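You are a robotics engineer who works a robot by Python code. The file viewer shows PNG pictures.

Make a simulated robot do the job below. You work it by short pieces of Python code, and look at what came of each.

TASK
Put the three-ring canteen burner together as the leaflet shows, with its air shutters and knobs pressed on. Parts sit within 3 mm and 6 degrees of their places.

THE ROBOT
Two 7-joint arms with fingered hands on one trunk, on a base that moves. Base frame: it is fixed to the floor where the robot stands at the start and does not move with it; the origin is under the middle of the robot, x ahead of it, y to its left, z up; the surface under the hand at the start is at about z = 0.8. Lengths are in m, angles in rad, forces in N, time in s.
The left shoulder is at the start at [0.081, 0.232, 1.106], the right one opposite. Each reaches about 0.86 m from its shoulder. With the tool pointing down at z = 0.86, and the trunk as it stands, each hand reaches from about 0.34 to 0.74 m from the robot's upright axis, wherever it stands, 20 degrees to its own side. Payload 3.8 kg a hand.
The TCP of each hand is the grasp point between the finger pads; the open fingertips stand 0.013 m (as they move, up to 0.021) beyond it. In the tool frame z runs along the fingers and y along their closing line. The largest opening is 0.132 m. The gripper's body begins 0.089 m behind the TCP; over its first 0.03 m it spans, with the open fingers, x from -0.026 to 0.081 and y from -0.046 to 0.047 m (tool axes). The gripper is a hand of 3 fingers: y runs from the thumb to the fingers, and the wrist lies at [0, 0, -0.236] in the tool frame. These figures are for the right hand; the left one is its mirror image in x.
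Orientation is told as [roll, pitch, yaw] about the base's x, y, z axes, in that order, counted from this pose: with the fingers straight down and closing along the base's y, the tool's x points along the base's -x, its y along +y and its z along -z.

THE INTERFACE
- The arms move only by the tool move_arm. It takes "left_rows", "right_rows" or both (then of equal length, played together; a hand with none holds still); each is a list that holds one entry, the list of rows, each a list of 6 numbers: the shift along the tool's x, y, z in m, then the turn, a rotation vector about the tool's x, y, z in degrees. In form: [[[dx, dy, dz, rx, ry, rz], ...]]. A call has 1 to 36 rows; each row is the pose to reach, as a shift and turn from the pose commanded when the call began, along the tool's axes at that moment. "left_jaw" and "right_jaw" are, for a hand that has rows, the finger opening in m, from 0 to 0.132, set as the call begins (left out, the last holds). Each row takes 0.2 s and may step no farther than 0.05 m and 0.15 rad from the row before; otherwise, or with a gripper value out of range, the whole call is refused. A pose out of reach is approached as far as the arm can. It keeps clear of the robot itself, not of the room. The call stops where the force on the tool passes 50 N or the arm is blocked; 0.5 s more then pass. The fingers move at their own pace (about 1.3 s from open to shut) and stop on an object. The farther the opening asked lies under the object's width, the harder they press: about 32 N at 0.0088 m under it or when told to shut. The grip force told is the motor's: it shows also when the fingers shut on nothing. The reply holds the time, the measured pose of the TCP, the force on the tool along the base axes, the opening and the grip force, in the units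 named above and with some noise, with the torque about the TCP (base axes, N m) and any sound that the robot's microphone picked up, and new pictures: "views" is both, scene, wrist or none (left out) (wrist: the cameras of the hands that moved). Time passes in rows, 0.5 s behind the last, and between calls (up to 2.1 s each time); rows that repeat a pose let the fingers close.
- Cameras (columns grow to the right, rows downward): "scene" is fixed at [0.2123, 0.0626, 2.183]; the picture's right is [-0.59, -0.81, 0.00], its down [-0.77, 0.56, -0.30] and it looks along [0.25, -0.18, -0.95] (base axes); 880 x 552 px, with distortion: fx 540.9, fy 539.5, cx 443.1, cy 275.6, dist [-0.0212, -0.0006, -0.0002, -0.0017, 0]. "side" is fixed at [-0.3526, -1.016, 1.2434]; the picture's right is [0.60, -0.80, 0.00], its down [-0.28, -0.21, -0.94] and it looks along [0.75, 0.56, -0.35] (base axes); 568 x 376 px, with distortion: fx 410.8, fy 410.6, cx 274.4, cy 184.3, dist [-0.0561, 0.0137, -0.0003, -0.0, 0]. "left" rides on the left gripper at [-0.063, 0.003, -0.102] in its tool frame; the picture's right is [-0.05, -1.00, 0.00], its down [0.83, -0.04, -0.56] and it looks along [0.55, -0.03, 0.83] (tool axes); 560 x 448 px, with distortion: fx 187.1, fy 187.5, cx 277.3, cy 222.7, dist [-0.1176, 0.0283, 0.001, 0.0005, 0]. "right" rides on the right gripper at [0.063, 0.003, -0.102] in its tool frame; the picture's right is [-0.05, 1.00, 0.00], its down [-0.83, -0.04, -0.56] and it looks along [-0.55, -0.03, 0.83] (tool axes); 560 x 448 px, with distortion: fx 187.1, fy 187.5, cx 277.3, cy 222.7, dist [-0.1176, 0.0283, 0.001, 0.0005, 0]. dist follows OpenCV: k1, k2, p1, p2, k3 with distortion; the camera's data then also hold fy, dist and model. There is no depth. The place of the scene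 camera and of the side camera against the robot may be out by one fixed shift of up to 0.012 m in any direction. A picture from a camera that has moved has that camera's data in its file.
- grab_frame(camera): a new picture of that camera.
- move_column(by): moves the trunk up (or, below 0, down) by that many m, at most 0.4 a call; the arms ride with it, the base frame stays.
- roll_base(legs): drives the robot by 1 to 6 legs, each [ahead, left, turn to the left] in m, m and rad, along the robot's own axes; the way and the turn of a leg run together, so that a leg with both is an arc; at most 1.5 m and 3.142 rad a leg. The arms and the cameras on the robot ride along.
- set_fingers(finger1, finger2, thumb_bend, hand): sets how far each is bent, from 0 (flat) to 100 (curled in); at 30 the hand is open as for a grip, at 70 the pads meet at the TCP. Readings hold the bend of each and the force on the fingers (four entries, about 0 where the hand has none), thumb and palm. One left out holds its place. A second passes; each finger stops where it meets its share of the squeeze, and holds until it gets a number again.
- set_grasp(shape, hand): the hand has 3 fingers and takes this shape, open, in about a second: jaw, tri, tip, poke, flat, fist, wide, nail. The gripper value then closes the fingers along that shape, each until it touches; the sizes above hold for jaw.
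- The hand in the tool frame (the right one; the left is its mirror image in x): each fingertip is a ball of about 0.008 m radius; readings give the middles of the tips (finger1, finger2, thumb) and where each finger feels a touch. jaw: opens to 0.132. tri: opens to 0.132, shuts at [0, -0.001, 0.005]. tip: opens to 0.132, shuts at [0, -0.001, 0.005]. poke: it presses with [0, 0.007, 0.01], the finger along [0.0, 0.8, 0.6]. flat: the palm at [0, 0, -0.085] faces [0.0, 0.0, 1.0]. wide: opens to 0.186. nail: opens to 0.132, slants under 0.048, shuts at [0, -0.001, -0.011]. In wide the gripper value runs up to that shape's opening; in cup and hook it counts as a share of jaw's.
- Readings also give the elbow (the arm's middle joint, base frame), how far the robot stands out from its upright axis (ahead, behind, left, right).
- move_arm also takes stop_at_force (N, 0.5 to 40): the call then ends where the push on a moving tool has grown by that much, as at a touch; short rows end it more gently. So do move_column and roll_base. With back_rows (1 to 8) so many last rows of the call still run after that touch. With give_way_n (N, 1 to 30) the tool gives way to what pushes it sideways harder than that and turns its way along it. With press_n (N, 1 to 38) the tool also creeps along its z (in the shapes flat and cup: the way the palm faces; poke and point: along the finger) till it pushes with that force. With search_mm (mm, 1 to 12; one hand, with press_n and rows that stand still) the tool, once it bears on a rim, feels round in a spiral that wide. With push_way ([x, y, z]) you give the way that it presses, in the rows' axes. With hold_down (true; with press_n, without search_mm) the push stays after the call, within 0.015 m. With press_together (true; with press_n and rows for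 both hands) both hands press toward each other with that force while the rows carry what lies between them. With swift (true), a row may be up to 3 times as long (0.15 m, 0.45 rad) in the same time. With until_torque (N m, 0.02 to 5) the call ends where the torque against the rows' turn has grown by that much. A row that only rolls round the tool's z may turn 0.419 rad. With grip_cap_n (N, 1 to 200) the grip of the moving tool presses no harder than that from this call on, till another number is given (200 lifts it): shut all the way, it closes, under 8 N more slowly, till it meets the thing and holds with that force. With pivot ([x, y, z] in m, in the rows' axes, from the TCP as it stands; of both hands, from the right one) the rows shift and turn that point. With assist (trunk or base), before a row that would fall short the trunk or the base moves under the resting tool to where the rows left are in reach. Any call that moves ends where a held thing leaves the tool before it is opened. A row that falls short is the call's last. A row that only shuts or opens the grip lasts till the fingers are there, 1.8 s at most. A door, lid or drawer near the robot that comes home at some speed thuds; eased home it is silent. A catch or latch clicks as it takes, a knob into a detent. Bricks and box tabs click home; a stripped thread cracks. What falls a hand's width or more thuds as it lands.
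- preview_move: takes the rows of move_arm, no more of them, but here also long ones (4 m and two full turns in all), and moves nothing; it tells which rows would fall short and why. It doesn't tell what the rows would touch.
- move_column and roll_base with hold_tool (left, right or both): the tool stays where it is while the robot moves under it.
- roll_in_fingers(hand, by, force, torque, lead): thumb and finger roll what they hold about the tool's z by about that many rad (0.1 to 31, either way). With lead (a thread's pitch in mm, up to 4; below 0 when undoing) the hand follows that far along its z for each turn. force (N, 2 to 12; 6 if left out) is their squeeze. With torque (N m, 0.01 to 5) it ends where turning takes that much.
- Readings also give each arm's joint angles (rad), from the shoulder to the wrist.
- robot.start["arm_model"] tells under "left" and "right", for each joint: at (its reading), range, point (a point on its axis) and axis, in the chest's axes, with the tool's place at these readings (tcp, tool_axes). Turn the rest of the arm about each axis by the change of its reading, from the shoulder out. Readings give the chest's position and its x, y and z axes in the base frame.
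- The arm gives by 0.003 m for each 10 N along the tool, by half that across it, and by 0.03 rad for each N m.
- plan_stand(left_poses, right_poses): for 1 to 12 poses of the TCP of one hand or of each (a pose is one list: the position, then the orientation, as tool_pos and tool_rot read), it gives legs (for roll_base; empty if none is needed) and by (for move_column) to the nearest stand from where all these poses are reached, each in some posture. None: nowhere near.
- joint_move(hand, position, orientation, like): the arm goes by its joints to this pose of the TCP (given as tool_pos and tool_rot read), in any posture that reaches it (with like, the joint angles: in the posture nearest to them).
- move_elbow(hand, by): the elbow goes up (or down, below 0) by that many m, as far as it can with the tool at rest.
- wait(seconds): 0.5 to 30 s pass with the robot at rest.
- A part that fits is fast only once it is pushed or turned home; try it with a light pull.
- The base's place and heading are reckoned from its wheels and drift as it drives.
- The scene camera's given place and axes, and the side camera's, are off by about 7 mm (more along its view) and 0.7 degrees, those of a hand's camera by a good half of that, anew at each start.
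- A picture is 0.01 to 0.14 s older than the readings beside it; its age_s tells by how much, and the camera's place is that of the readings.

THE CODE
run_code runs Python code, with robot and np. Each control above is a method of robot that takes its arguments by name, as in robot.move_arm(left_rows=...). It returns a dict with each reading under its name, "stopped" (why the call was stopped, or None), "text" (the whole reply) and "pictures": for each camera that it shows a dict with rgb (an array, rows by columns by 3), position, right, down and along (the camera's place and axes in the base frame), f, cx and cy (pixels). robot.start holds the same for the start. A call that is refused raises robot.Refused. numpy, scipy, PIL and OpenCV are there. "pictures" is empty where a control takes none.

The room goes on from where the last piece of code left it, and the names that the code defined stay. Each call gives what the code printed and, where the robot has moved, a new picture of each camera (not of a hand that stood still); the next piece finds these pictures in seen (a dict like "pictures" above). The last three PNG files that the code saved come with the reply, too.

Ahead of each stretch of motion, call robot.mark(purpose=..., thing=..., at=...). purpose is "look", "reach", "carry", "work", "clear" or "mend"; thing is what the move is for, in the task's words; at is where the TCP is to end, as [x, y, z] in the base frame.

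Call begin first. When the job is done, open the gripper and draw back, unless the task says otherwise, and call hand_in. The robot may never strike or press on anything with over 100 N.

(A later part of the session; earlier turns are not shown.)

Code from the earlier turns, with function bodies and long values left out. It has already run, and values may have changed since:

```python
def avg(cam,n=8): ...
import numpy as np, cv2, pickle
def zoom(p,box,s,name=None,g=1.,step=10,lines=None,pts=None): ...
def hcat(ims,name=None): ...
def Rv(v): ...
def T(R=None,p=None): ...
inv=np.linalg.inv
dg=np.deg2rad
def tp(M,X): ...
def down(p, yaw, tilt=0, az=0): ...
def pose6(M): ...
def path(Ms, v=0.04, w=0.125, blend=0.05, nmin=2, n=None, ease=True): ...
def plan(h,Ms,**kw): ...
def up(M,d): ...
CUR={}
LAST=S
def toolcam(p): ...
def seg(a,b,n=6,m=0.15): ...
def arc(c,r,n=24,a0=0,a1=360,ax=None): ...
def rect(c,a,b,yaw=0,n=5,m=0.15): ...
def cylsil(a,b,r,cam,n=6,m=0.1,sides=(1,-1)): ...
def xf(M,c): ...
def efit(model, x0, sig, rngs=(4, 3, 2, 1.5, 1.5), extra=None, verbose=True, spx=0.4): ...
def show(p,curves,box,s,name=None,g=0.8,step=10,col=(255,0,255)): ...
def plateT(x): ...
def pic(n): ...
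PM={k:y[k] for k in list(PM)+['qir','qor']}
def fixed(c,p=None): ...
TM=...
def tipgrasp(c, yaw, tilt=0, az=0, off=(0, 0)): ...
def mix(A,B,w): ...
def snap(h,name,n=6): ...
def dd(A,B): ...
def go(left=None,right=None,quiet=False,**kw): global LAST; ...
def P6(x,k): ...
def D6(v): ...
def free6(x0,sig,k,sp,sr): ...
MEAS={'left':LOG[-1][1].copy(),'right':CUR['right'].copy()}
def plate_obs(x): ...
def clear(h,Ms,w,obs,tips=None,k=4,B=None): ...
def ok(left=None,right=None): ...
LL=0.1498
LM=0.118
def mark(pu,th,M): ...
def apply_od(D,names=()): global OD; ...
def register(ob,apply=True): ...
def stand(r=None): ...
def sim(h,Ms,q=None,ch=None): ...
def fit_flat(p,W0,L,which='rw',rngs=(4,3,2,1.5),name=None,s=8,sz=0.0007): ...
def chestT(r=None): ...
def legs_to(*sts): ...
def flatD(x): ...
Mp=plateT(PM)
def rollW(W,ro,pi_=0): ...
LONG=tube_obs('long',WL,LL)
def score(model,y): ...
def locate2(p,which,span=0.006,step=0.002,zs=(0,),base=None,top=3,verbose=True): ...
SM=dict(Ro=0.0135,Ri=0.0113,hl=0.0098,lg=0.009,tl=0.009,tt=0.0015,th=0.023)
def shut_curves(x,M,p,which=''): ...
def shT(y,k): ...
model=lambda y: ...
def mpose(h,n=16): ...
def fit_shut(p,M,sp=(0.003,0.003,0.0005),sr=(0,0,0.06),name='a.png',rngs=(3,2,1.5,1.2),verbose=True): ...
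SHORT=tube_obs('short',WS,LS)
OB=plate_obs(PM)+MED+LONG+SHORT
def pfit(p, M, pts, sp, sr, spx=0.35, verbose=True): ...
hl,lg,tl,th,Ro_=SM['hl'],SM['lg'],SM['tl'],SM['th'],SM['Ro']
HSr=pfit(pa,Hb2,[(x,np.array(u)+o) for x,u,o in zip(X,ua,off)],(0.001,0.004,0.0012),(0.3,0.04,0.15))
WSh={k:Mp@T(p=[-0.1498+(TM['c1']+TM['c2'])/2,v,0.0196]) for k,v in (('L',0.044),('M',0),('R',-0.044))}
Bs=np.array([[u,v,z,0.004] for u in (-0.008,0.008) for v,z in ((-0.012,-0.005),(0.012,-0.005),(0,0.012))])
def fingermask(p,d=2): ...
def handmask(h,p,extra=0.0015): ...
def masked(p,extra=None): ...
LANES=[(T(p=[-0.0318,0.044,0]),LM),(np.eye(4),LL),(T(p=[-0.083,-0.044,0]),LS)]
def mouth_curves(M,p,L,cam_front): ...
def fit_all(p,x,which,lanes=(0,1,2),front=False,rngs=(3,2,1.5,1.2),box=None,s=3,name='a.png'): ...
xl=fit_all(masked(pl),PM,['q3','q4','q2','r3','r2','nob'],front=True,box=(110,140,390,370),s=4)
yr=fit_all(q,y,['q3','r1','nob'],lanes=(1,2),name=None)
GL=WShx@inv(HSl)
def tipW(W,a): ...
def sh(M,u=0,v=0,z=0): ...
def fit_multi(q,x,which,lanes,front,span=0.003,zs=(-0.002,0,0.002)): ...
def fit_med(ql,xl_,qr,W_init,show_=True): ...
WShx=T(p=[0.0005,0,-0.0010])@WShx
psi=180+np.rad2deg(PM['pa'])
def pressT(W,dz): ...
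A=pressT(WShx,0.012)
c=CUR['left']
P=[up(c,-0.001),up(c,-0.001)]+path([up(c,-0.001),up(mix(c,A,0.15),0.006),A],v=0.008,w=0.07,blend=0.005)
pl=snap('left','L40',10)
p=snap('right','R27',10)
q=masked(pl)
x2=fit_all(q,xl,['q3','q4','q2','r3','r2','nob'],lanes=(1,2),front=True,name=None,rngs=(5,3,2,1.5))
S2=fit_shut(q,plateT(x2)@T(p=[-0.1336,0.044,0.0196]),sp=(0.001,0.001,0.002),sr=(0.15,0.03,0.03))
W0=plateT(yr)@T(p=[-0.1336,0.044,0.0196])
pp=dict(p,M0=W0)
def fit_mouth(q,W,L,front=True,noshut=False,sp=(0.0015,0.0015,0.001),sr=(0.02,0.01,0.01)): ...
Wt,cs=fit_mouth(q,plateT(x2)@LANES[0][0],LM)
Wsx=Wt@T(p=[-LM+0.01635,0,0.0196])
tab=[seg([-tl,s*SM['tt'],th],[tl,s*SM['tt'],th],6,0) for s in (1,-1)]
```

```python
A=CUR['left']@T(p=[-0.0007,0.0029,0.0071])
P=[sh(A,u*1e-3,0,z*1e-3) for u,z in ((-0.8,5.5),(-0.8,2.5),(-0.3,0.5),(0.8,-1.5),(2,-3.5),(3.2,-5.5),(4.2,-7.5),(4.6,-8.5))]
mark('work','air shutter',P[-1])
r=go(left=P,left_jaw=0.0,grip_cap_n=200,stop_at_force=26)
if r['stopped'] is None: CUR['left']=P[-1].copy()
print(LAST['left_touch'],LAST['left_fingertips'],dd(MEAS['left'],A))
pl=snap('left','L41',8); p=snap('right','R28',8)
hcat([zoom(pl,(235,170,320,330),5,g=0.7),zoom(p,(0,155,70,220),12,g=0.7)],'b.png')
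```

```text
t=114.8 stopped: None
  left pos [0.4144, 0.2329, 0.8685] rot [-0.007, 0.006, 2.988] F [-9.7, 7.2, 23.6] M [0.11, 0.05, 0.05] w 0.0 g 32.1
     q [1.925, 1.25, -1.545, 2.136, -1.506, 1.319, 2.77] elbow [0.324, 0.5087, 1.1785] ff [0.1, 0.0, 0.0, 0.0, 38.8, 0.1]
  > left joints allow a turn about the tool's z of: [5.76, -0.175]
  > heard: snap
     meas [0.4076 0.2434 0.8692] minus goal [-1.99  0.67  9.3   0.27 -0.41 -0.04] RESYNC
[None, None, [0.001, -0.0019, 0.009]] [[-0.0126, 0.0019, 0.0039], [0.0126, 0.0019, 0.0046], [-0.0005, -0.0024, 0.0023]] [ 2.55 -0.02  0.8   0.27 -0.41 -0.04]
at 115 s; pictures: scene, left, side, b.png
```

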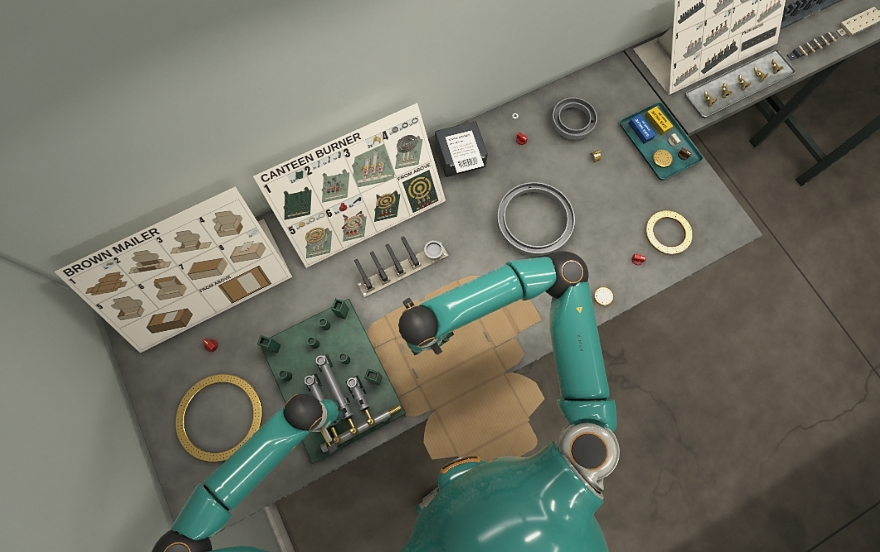

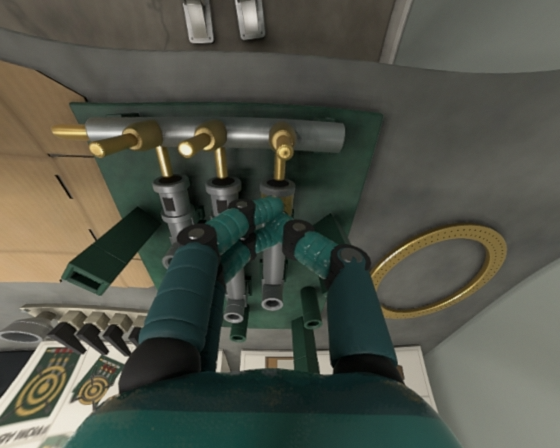

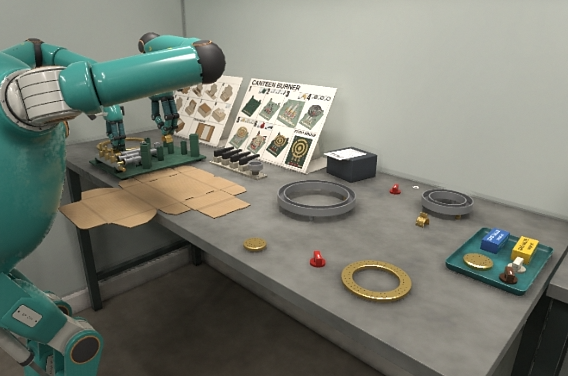

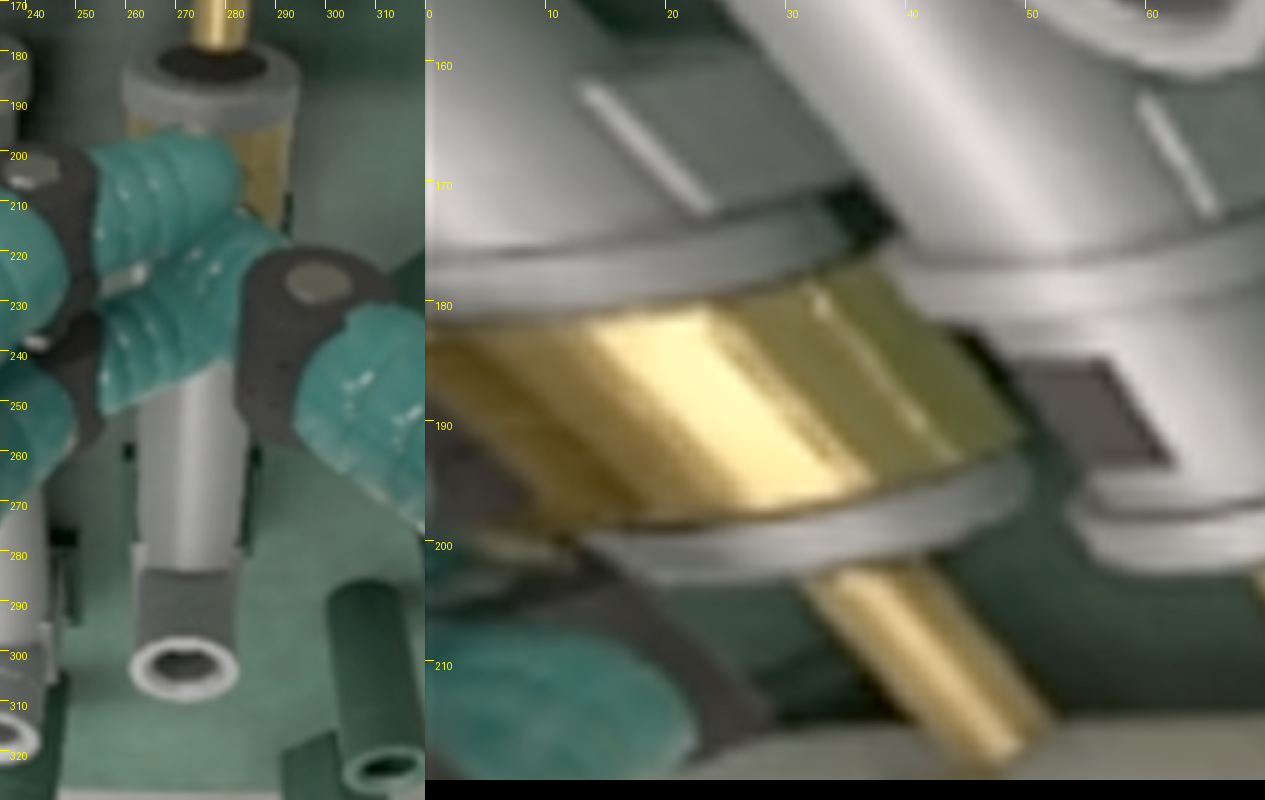

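```python
Lpark=down([0.43,0.37,0.975],171.4)
c=CUR['left']; c1=sh(A,0.0,0,0.003)
PLp=[mix(c,c1,0.5),c1]+path([c1,up(c1,0.075),Lpark],v=0.035,blend=0.04,n=10)
GR=T(p=[0.0005,0.0038,0.0005])@WSh['R']@inv(HSr)
PRp=[CUR['right']]*3+plan('right',[up(GR,0.10),up(GR,0.025)],v=0.04,blend=0.05,n=9)
print(clear('left',PLp,0,OB),clear('right',[T(p=[0,-0.0038,0])@M for M in PRp],0,OB),clear('right',[T(p=[0,-0.0038,0])@M@HSr for M in PRp],0,OB,B=Bs))
print(min(np.linalg.norm(tp(a,[0,0,-0.2])-tp(b,[0,0,-0.2])) for a,b in zip(PLp,PRp)))
ok(left=PLp,right=PRp)
mark('carry','air shutter',GR)
r=go(left=PLp,right=PRp)
pl=snap('left','L42',10); p=snap('right','R29',10)
hcat([zoom(pl,(60,100,260,280),4,g=0.7),zoom(p,(215,130,335,260),6,g=0.7)],'b.png')
```

```text
[('medcol', 5.2), ('medtube', 7.7), ('q4', 11.0), ('noz', 15.5)] [('q3', 14.2), ('shortris', 23.8), ('shortcol', 25.3), ('shorttube', 26.8)] [('shortcol', 6.7), ('shorttube', 8.9), ('noz', 18.8), ('longcol', 20.8)]
0.14958202051092756
every row is in reach
t=117.6 stopped: None
  left pos [0.4363, 0.3605, 0.9735] rot [0.0, 0.002, 2.986] F [-1.2, -0.1, -1.5] M [0.0, 0.08, -0.02] w 0.0 g 32.6
     q [2.004, 1.623, -1.428, 2.033, -1.285, 1.531, 2.321] elbow [0.2303, 0.5771, 1.2128] ff [0.1, 0.0, 0.0, 0.0, 24.9, 0.1]
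  right pos [0.4008, 0.1475, 0.8864] rot [0.131, -0.001, 3.092] F [0.2, 0.0, -0.6] M [-0.01, -0.01, 0.0] w 0.0 g 20.4
     q [2.044, 0.337, -1.389, 1.511, -1.489, 1.616, 0.024] elbow [0.3661, -0.1175, 1.1431] ff [14.9, 7.9, 0.1, 0.0, 22.0, 0.1]
  > left joints allow a turn about the tool's z of: [5.236, -0.698]
  > right joints allow a turn about the tool's z of: [2.967, -2.967]
     meas [0.4292 0.3707 0.9737] minus goal [-0.8   0.73 -1.27 -0.05 -0.19 -0.21] 
     meas [0.3942 0.1594 0.8866] minus goal [-1.3  -1.47  1.04  0.12 -0.11  0.1 ]
at 118 s; pictures: scene, right, left, side, b.png
```

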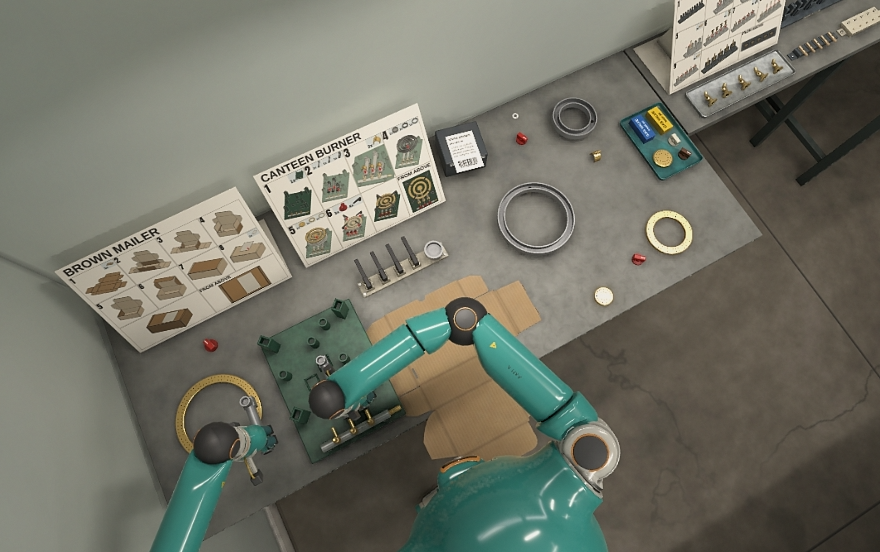

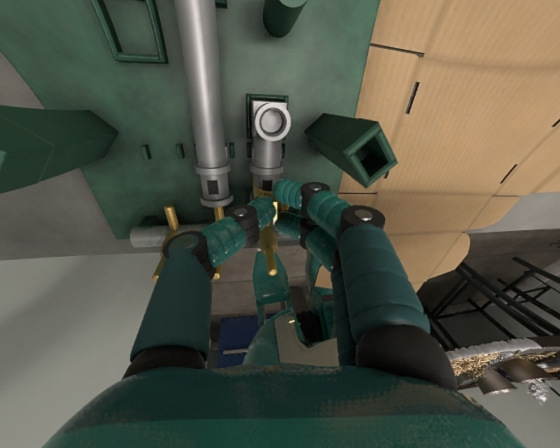

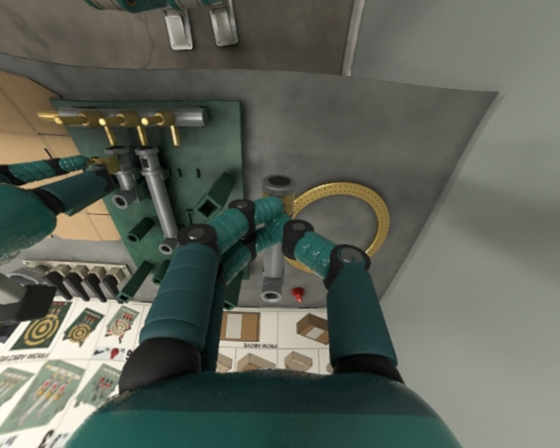

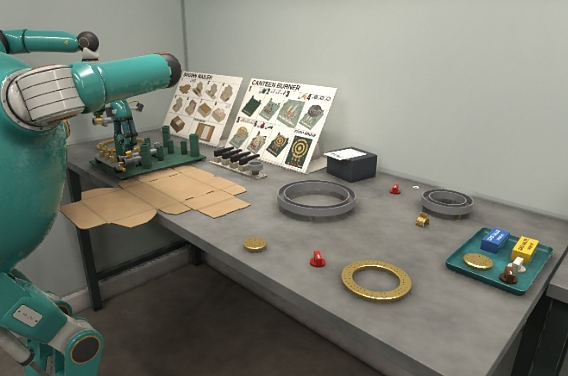

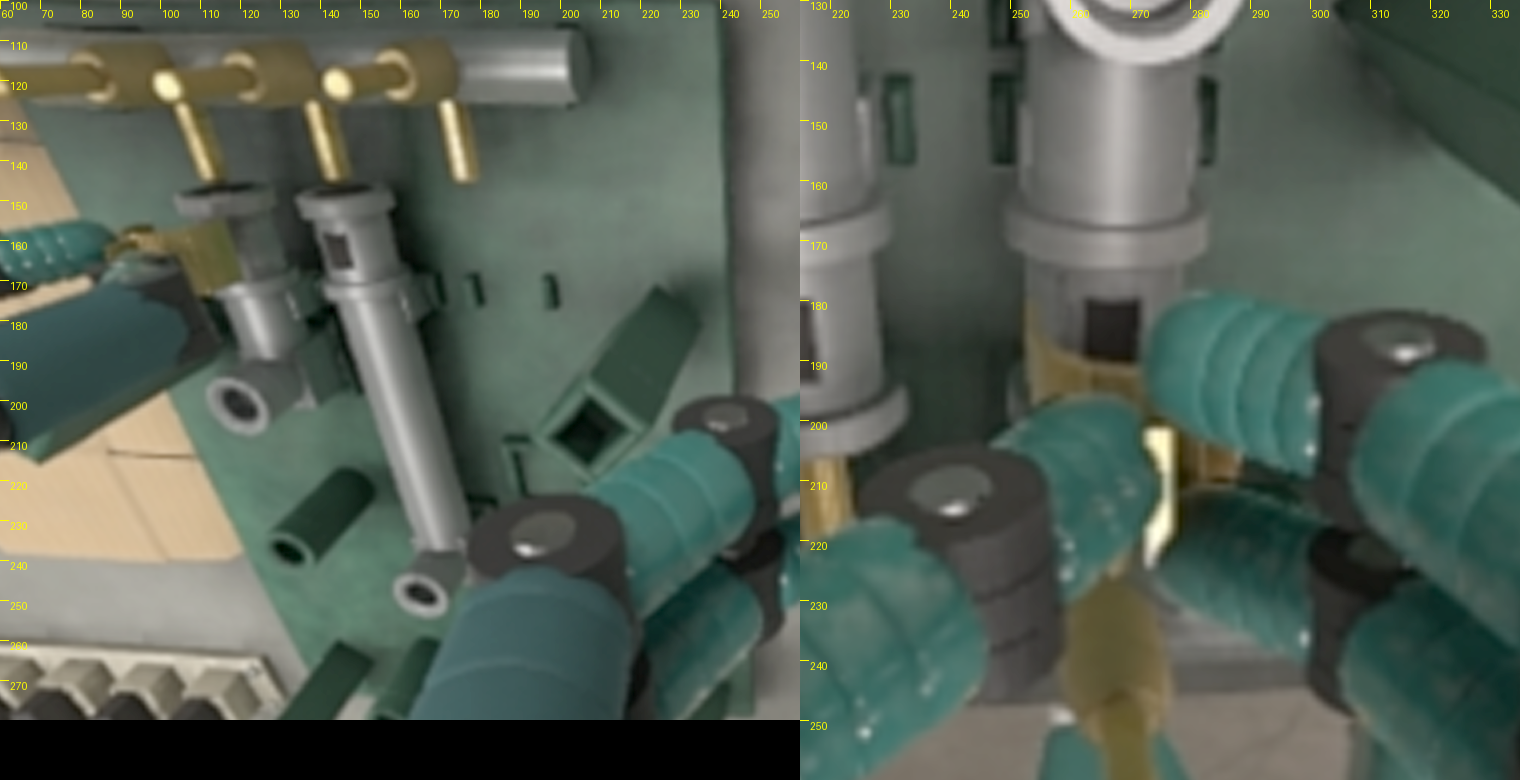

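```python
print(LAST['left_touch'],LAST['left_fingertips'],LAST['left_bend'])
q=masked(pl); qt=toolcam(q); qt['mask']=q['mask']
H0=inv(A)@T(p=[-0.0025,0,-0.0008])@Wt
res_=[]
for pit in (0,3,6,9):
    Hi=H0@T(p=[-LM+0.016,0,0.042])@T(Rv([0,dg(pit),0]))@T(p=[LM-0.016,0,-0.042])
    Hm,cs=fit_mouth(qt,Hi,LM,sp=0.002,sr=(0.06,0.05,0.03)); print(pit,dd(inv(H0)@Hm,np.eye(4))); res_.append((Hm,cs))
hcat([show(qt,cs,(245,165,310,315),5.5) for Hm,cs in res_],'a.png')
sd=avg('side',10); zoom(sd,(70,80,170,170),9,'c.png')
```

```text
[None, None, [-0.001, -0.0009, 0.0075]] [[-0.0126, 0.0019, 0.0039], [0.0126, 0.0019, 0.0046], [-0.0005, -0.0024, 0.0023]] [72.0, 72.0, 70.0]
t0=0.0008(0.0008) t1=0.0008(0.0007) t2=0.0003(0.0012) t3=-0.0065(0.0317) t4=-0.0184(0.0093) t5=-0.0047(0.0049)
  n 41 median px 0.31 in 0.7px 0.8
0 [ 0.77  0.3   2.16 -0.37 -1.05 -0.27]
t0=0.0006(0.0008) t1=0.0017(0.0005) t2=-0.0016(0.0010) t3=0.0417(0.0198) t4=0.0184(0.0074) t5=-0.0088(0.0046)
  n 59 median px 0.2 in 0.7px 0.86
3 [-1.98  0.84 -8.77  2.37  4.05 -0.57]
t0=0.0001(0.0007) t1=0.0018(0.0004) t2=0.0015(0.0009) t3=0.0392(0.0197) t4=-0.0145(0.0067) t5=-0.0100(0.0047)
  n 61 median px 0.21 in 0.7px 0.92
6 [-4.54  0.73 -7.54  2.21  5.17 -0.69]
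t0=0.0013(0.0010) t1=0.0011(0.0006) t2=-0.0016(0.0011) t3=0.0069(0.0278) t4=0.0140(0.0080) t5=-0.0135(0.0068)
  n 50 median px 0.32 in 0.7px 0.8
9 [ -7.07  -0.24 -18.67   0.34   9.8   -0.8 ]
at 118 s; pictures: a.png, c.png
```

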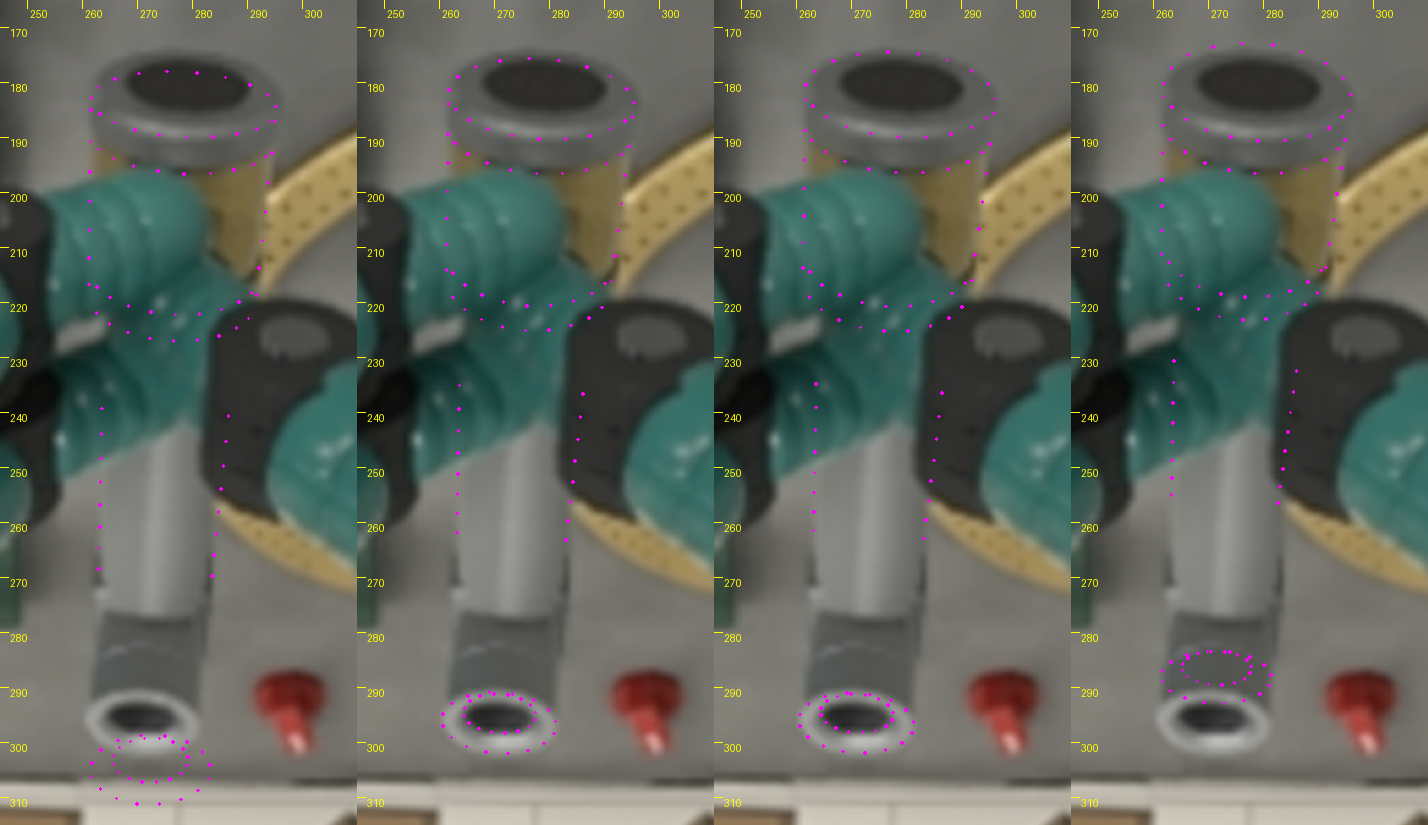

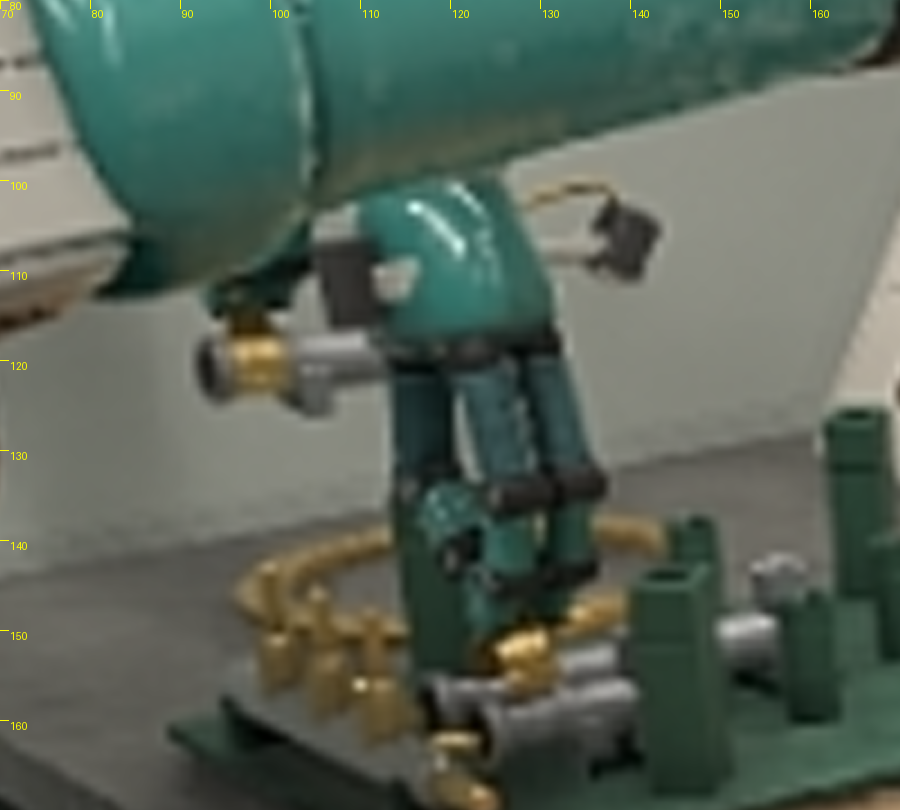

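```python
Hm=mix(res_[1][0],res_[2][0],0.5); print('tab top in tool',tp(Hm,[-LM+0.016,0,0.0196+th])*1e3)
Wgoal=plateT(x2)@LANES[0][0]
Hp=Hm@T(p=[-LM+0.016,0,0.042])@T(Rv([0,dg(2),0]))@T(p=[LM-0.016,0,-0.042])
GL=Wgoal@inv(Hp); print(pose6(GL))
PLp=plan('left',[up(mix(CUR['left'],GL,0.95),0.105),up(GL,0.022)],v=0.03,blend=0.035,n=10)
Rw=T(p=[0.0,-0.17,0.10])@GR
PRp=plan('right',[up(GR,0.10),Rw],v=0.04,blend=0.04,n=7); PRp+=[Rw]*3
OBm=plate_obs(PM)+LONG+SHORT
Bm=np.array([[u,0,0.0196,0.014] for u in np.linspace(-LM+0.012,0,10)]+[[0,0,0.012,0.018]])
print(clear('left',PLp,0,OBm),clear('left',[M@Hp for M in PLp],0,OBm,B=Bm))
print(min(np.linalg.norm(tp(a,[0,0,-0.2])-tp(b,[0,0,-0.2])) for a,b in zip(PLp,PRp)))
ok(left=PLp,right=PRp)
mark('mend','medium mixing tube',GL)
r=go(left=PLp,right=PRp)
print(LAST['left_touch'])
pl=snap('left','L43',10); p=snap('right','R30',10); q=masked(pl); qt=toolcam(q); qt['mask']=q['mask']
x2=fit_all(q,x2,['q3','q4','q2','r3','r2','nob'],lanes=(1,2),front=True,name=None,rngs=(5,3,2,1.5)); print(dd(plateT(x2),Mp))
res_=[]
for pit in (0,2,4,6):
    Hi=Hm@T(p=[-LM+0.016,0,0.042])@T(Rv([0,dg(pit),0]))@T(p=[LM-0.016,0,-0.042])
    H,cs=fit_mouth(qt,Hi,LM,sp=0.0012,sr=(0.04,0.04,0.03)); print(pit,dd(inv(plateT(x2))@CUR['left']@H,np.eye(4))); res_.append((H,cs))
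hcat([show(qt,cs,(245,165,310,315),5.5) for H,cs in res_],'a.png')
```

```text
tab top in tool [-1.3993 -0.7152  9.9622]
[0.40699073974218153, 0.24478522736283553, 0.8690416476221092, 0.03357727958559731, 0.10948342753972451, 2.9994303139274576]
[('q4', 24.7), ('valve', 30.5), ('stem', 31.0), ('noz', 38.3)] [('noz', 9.3), ('plate', 16.3), ('q4', 16.5), ('longtube', 18.4)]
0.16499412083731838
every row is in reach
t=120.1 stopped: None
  left pos [0.414, 0.2334, 0.8909] rot [0.037, 0.112, 3.0] F [-1.0, -0.4, -1.5] M [-0.05, 0.06, 0.01] w 0.0 g 31.8
     q [1.972, 1.344, -1.525, 2.25, -1.553, 1.274, 2.827] elbow [0.3049, 0.5236, 1.192] ff [0.0, 0.0, 0.1, 0.0, 25.1, 0.1]
  right pos [0.3997, -0.0238, 0.961] rot [0.137, -0.001, 3.091] F [0.1, -0.6, -0.2] M [0.0, 0.01, -0.02] w 0.0 g 19.8
     q [2.021, 0.876, -1.257, 1.934, -1.375, 1.735, -0.068] elbow [0.3349, -0.2827, 1.1805] ff [15.0, 7.5, 0.0, 0.0, 21.1, 0.1]
  > left joints allow a turn about the tool's z of: [5.76, -0.175]
  > right joints allow a turn about the tool's z of: [3.142, -2.967]
     meas [0.4071 0.2443 0.891 ] minus goal [ 0.14 -0.44 -0.05 -0.15 -0.13  0.2 ] 
     meas [ 0.3942 -0.0114  0.9608] minus goal [-1.33 -2.3   0.21 -0.05 -0.01  0.04] 
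[None, None, [-0.0012, -0.0009, 0.0076]]
px=0.5315(0.0002) py=0.1810(0.0002) pz=0.8164(0.0002) pa=-0.1598(0.0019) prx=-0.0019(0.0028) pry=-0.0023(0.0020) du1=-0.0000(0.0002) dv1=-0.0003(0.0003) du2=-0.0003(0.0002) dv2=0.0002(0.0003)
  n 225 median px 0.31 in 0.7px 0.83
[-0.93  1.01  0.   -0.11 -0.13 -0.55]
t0=-0.0012(0.0005) t1=0.0008(0.0004) t2=-0.0009(0.0007) t3=0.0036(0.0174) t4=0.0132(0.0058) t5=-0.0055(0.0042)
  n 62 median px 0.21 in 0.7px 0.84
0 [-31.    43.93  23.75   0.16  -1.13  -0.13]
t0=-0.0001(0.0005) t1=0.0007(0.0004) t2=-0.0006(0.0007) t3=0.0053(0.0173) t4=-0.0209(0.0059) t5=-0.0037(0.0044)
  n 62 median px 0.2 in 0.7px 0.87
2 [-31.37  44.04  23.96   0.25  -1.09  -0.03]
t0=0.0003(0.0006) t1=0.0007(0.0004) t2=-0.0003(0.0007) t3=0.0037(0.0206) t4=-0.0054(0.0061) t5=-0.0046(0.0051)
  n 45 median px 0.2 in 0.7px 0.84
4 [-32.48  43.87  19.16   0.15   1.8   -0.09]
t0=0.0006(0.0007) t1=0.0005(0.0006) t2=-0.0004(0.0008) t3=-0.0027(0.0265) t4=-0.0038(0.0061) t5=0.0008(0.0070)
  n 43 median px 0.35 in 0.7px 0.77
6 [-33.83  44.28  15.34  -0.22   3.89   0.23]
at 120 s; pictures: scene, right, left, side, a.png
```

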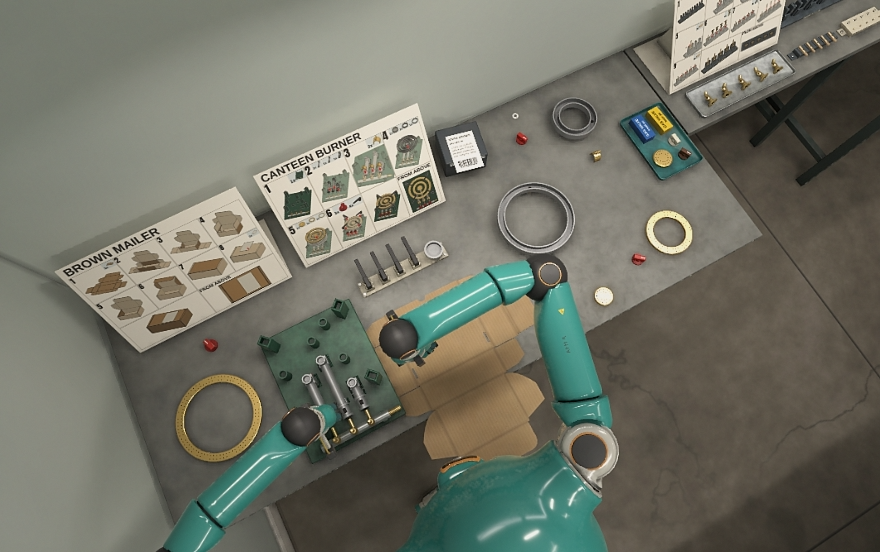

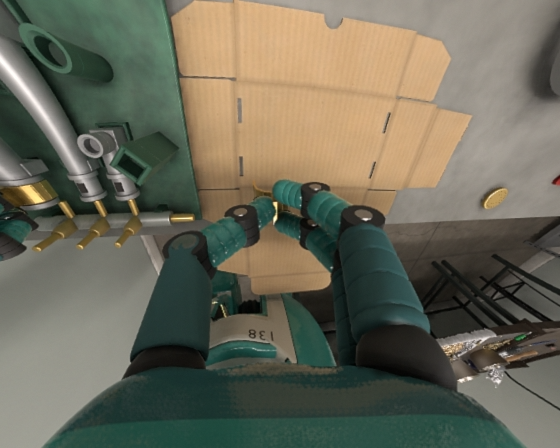

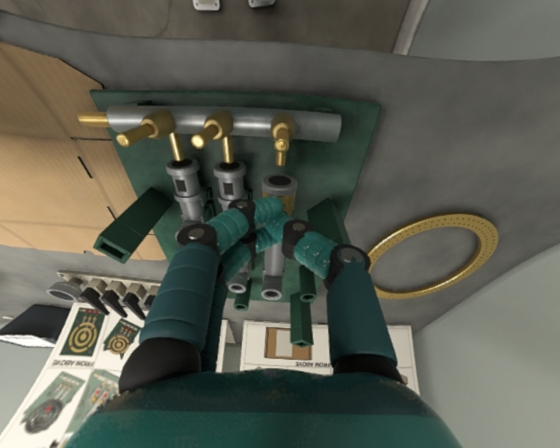

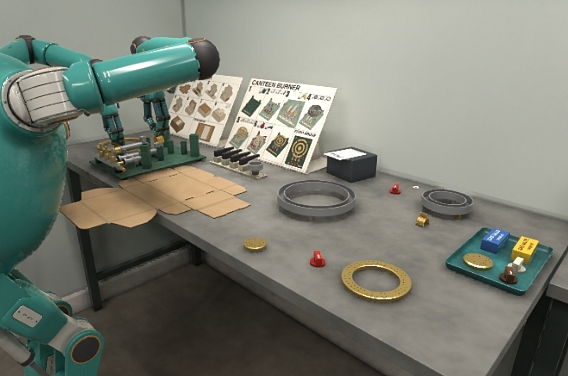

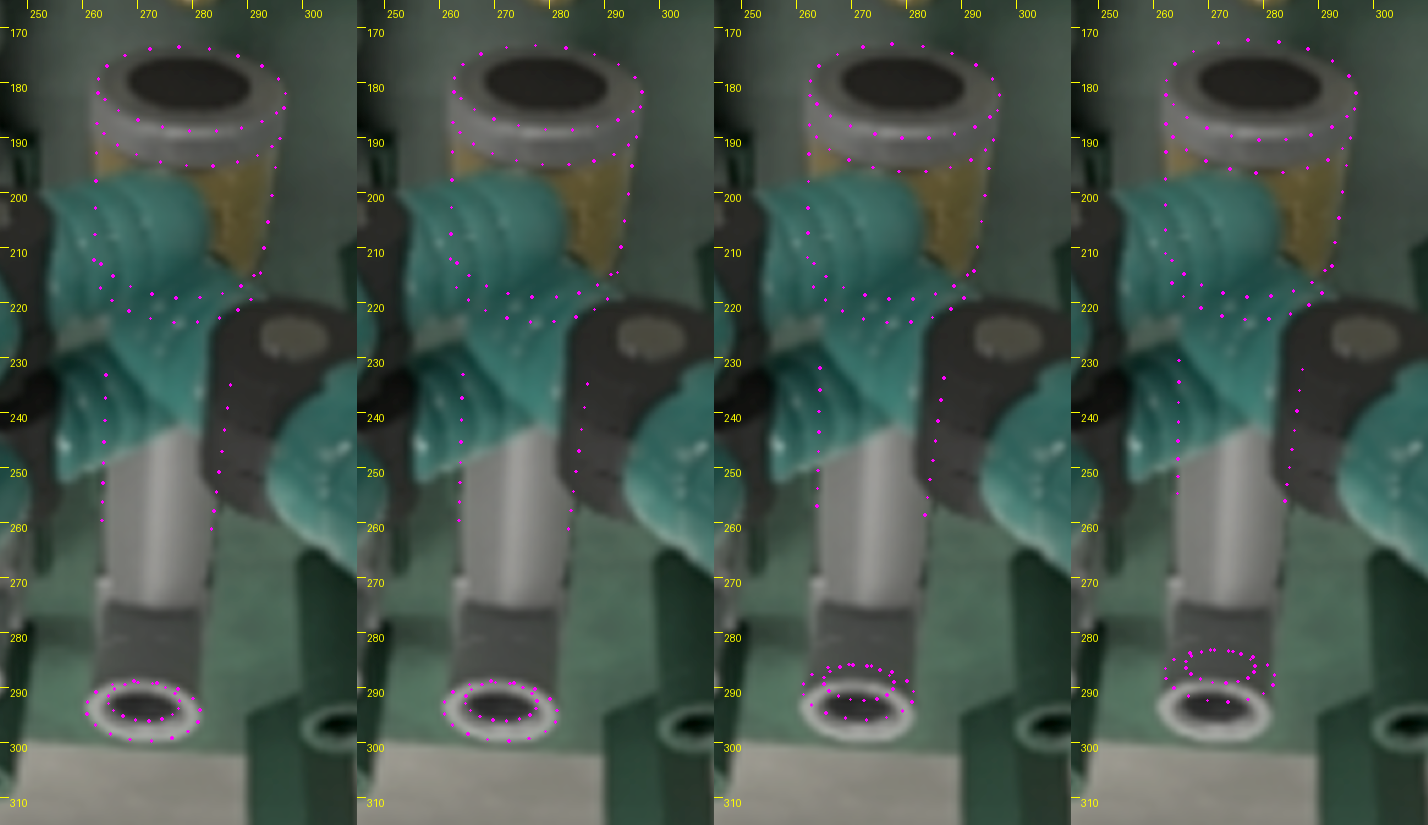

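```python
H=mix(res_[0][0],res_[1][0],0.5)
GL=plateT(x2)@LANES[0][0]@T(p=[-0.0002,-0.0001,0])@T(Rv([0,dg(-0.3),0]))@inv(H)
P=[up(GL,d) for d in (0.016,0.010,0.006,0.003,0.001,-0.0003)]
r=go(left=P,stop_at_force=4)
print(LAST['left_touch'])
pl=snap('left','L44',10); p=snap('right','R31',10); q=masked(pl); qt=toolcam(q); qt['mask']=q['mask']
x2=fit_all(q,x2,['q3','q4','q2','r3','r2','nob'],lanes=(1,2),front=True,name=None,rngs=(5,3,2,1.5)); print(dd(plateT(x2),Mp))
H2,cs=fit_mouth(qt,H,LM,sp=0.0012,sr=(0.04,0.04,0.03)); print(dd(inv(plateT(x2))@CUR['left']@H2,np.eye(4)))
hcat([show(qt,cs,(235,165,320,315),5.5),zoom(p,(0,140,110,240),8,g=0.7)],'a.png')
```

```text
t=122.0 stopped: stopped in row 6 (left hand): the force on the tool changed by as much as was asked; the commanded pose now lies on the row's line, as far along as the tool got
  left pos [0.4147, 0.235, 0.8711] rot [0.041, 0.1, 3.0] F [-2.3, 0.4, 0.3] M [0.0, 0.01, -0.05] w 0.0 g 31.5
     q [1.927, 1.33, -1.539, 2.241, -1.592, 1.248, 2.831] elbow [0.3102, 0.5197, 1.1788] ff [0.0, 0.0, 0.0, 0.0, 26.1, 0.0]
  > left joints allow a turn about the tool's z of: [5.76, -0.175]
  > stopped in row 6 (left hand): the force on the tool changed by as much as was asked; the commanded pose now lies on the row's line, as far along as the tool got
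     meas [0.407  0.2451 0.8712] minus goal [ 0.    0.43  2.89 -0.17 -0.26  0.11] RESYNC
[None, None, [0.0, -0.0009, 0.0076]]
px=0.5323(0.0002) py=0.1812(0.0003) pz=0.8167(0.0002) pa=-0.1577(0.0020) prx=-0.0031(0.0029) pry=-0.0044(0.0020) du1=-0.0001(0.0002) dv1=-0.0003(0.0003) du2=-0.0002(0.0002) dv2=0.0002(0.0003)
  n 194 median px 0.35 in 0.7px 0.79
[-0.07  1.21  0.28 -0.18 -0.25 -0.43]
t0=0.0009(0.0006) t1=-0.0001(0.0005) t2=0.0001(0.0008) t3=0.0352(0.0226) t4=-0.0109(0.0068) t5=0.0030(0.0051)
  n 47 median px 0.38 in 0.7px 0.68
[-31.6   44.32   4.11   1.95  -1.08   0.17]
at 122 s; pictures: scene, left, side, a.png
```

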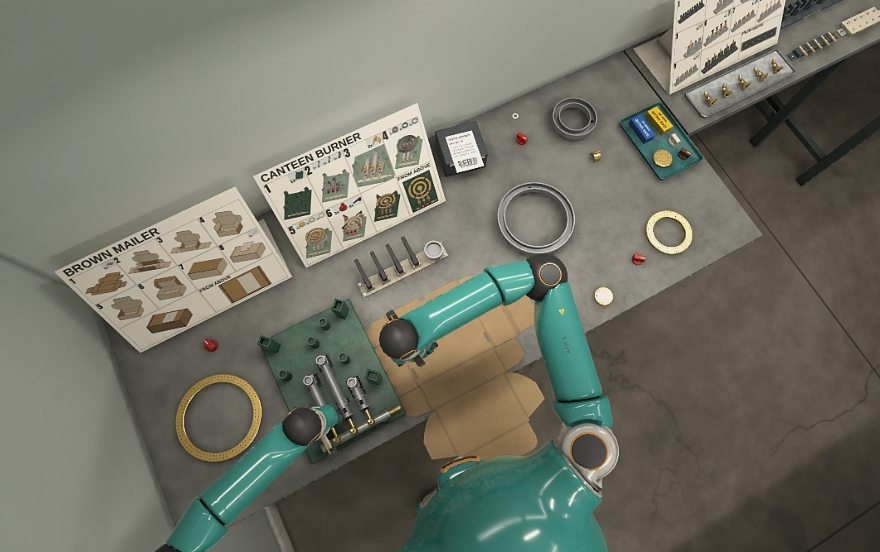

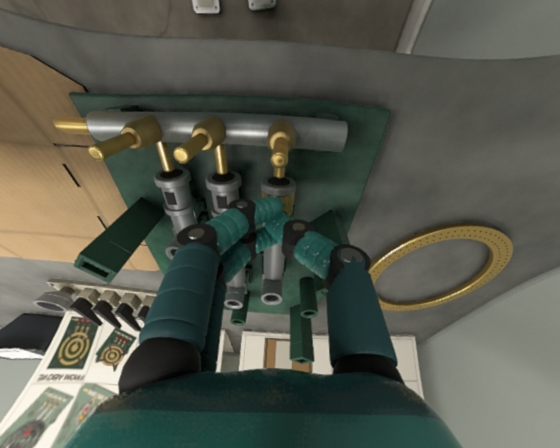

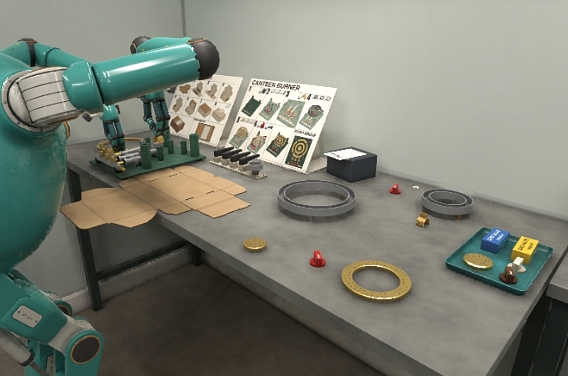

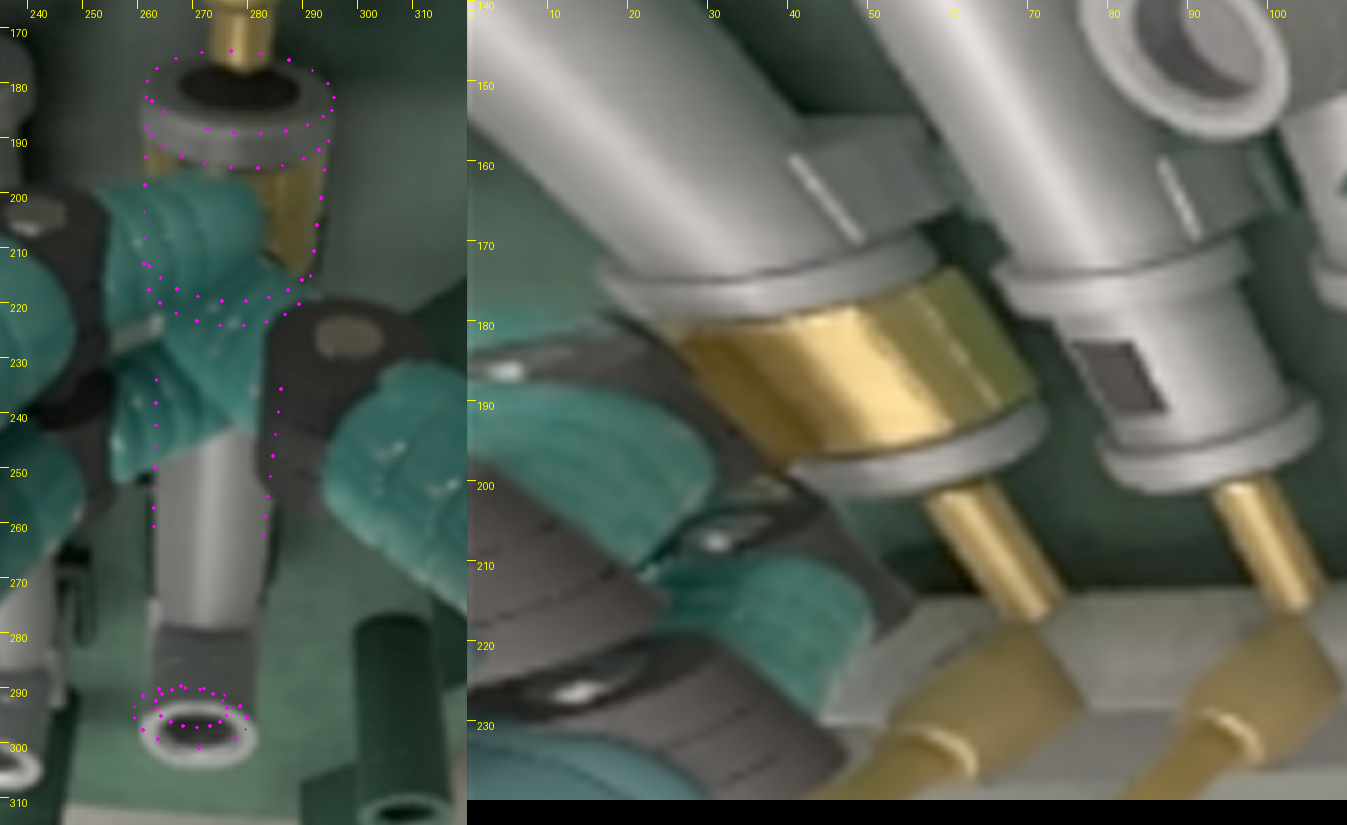

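```python
yr=fit_all(dict(p),dict(yr),['q3','r1','nob'],lanes=(1,2),name=None,rngs=(4,3,2,1.5)); print(dd(plateT(yr),Mp))
for a in (2,3.5,5):
    W=fit_med(q,x2,p,T(p=[0.001,0,0.0005])@tipW(LANES[0][0],a),False); print('now',dd(W,np.eye(4)),'foot',tp(W,[-LM+0.0345,0,0])*1e3)
W=fit_med(q,x2,p,T(p=[0.001,0,0.0005])@tipW(LANES[0][0],3.5),True)
sd2=avg('side',16); sdc=fixed('side',sd2)
cs=[c for _,_,c,_ in mouth_curves(Mp@LANES[0][0],sdc,LM,False)][-2:-1]+[c for _,_,c,_ in mouth_curves(Mp@LANES[1][0],sdc,LL,False)][-2:-1]
show(sdc,cs,(110,130,170,165),14,'c.png')
zoom(p,(0,20,130,170),7,'b.png',g=0.6)
```

```text
px=0.5352(0.0002) py=0.1863(0.0003) pz=0.8165(0.0004) pa=-0.1455(0.0025) prx=0.0010(0.0026) pry=-0.0028(0.0022) du1=0.0004(0.0003) dv1=-0.0002(0.0003) du2=-0.0005(0.0002) dv2=-0.0000(0.0002)
  n 193 median px 0.24 in 0.7px 0.92
[ 2.82  6.23  0.11  0.06 -0.16  0.27]
t0=0.0011(0.0002) t1=-0.0000(0.0008) t2=-0.0001(0.0004) t3=0.0282(0.0236) t4=-0.0032(0.0057) t5=-0.0050(0.0057)
  n 69 median px 0.35 in 0.7px 0.81
now [-29.7   43.97   3.38   1.62  -2.18  -0.26] foot [-113.1389   44.386     0.2065]
t0=0.0019(0.0002) t1=-0.0002(0.0007) t2=0.0028(0.0003) t3=-0.0114(0.0172) t4=-0.0364(0.0055) t5=-0.0192(0.0053)
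  n 79 median px 0.29 in 0.7px 0.87
now [-29.25  43.85   8.48  -0.62  -5.59  -1.12] foot [-112.3347   45.4316    0.3423]
t0=0.0019(0.0002) t1=-0.0001(0.0007) t2=0.0006(0.0003) t3=-0.0107(0.0171) t4=-0.0127(0.0051) t5=-0.0190(0.0051)
  n 80 median px 0.26 in 0.7px 0.84
now [-29.25  43.87   8.56  -0.57  -5.73  -1.11] foot [-112.3186   45.4519    0.2169]
t0=0.0019(0.0002) t1=-0.0002(0.0007) t2=0.0028(0.0003) t3=-0.0114(0.0172) t4=-0.0364(0.0055) t5=-0.0192(0.0053)
  n 79 median px 0.29 in 0.7px 0.87
at 122 s; pictures: a.png, c.png, b.png
```

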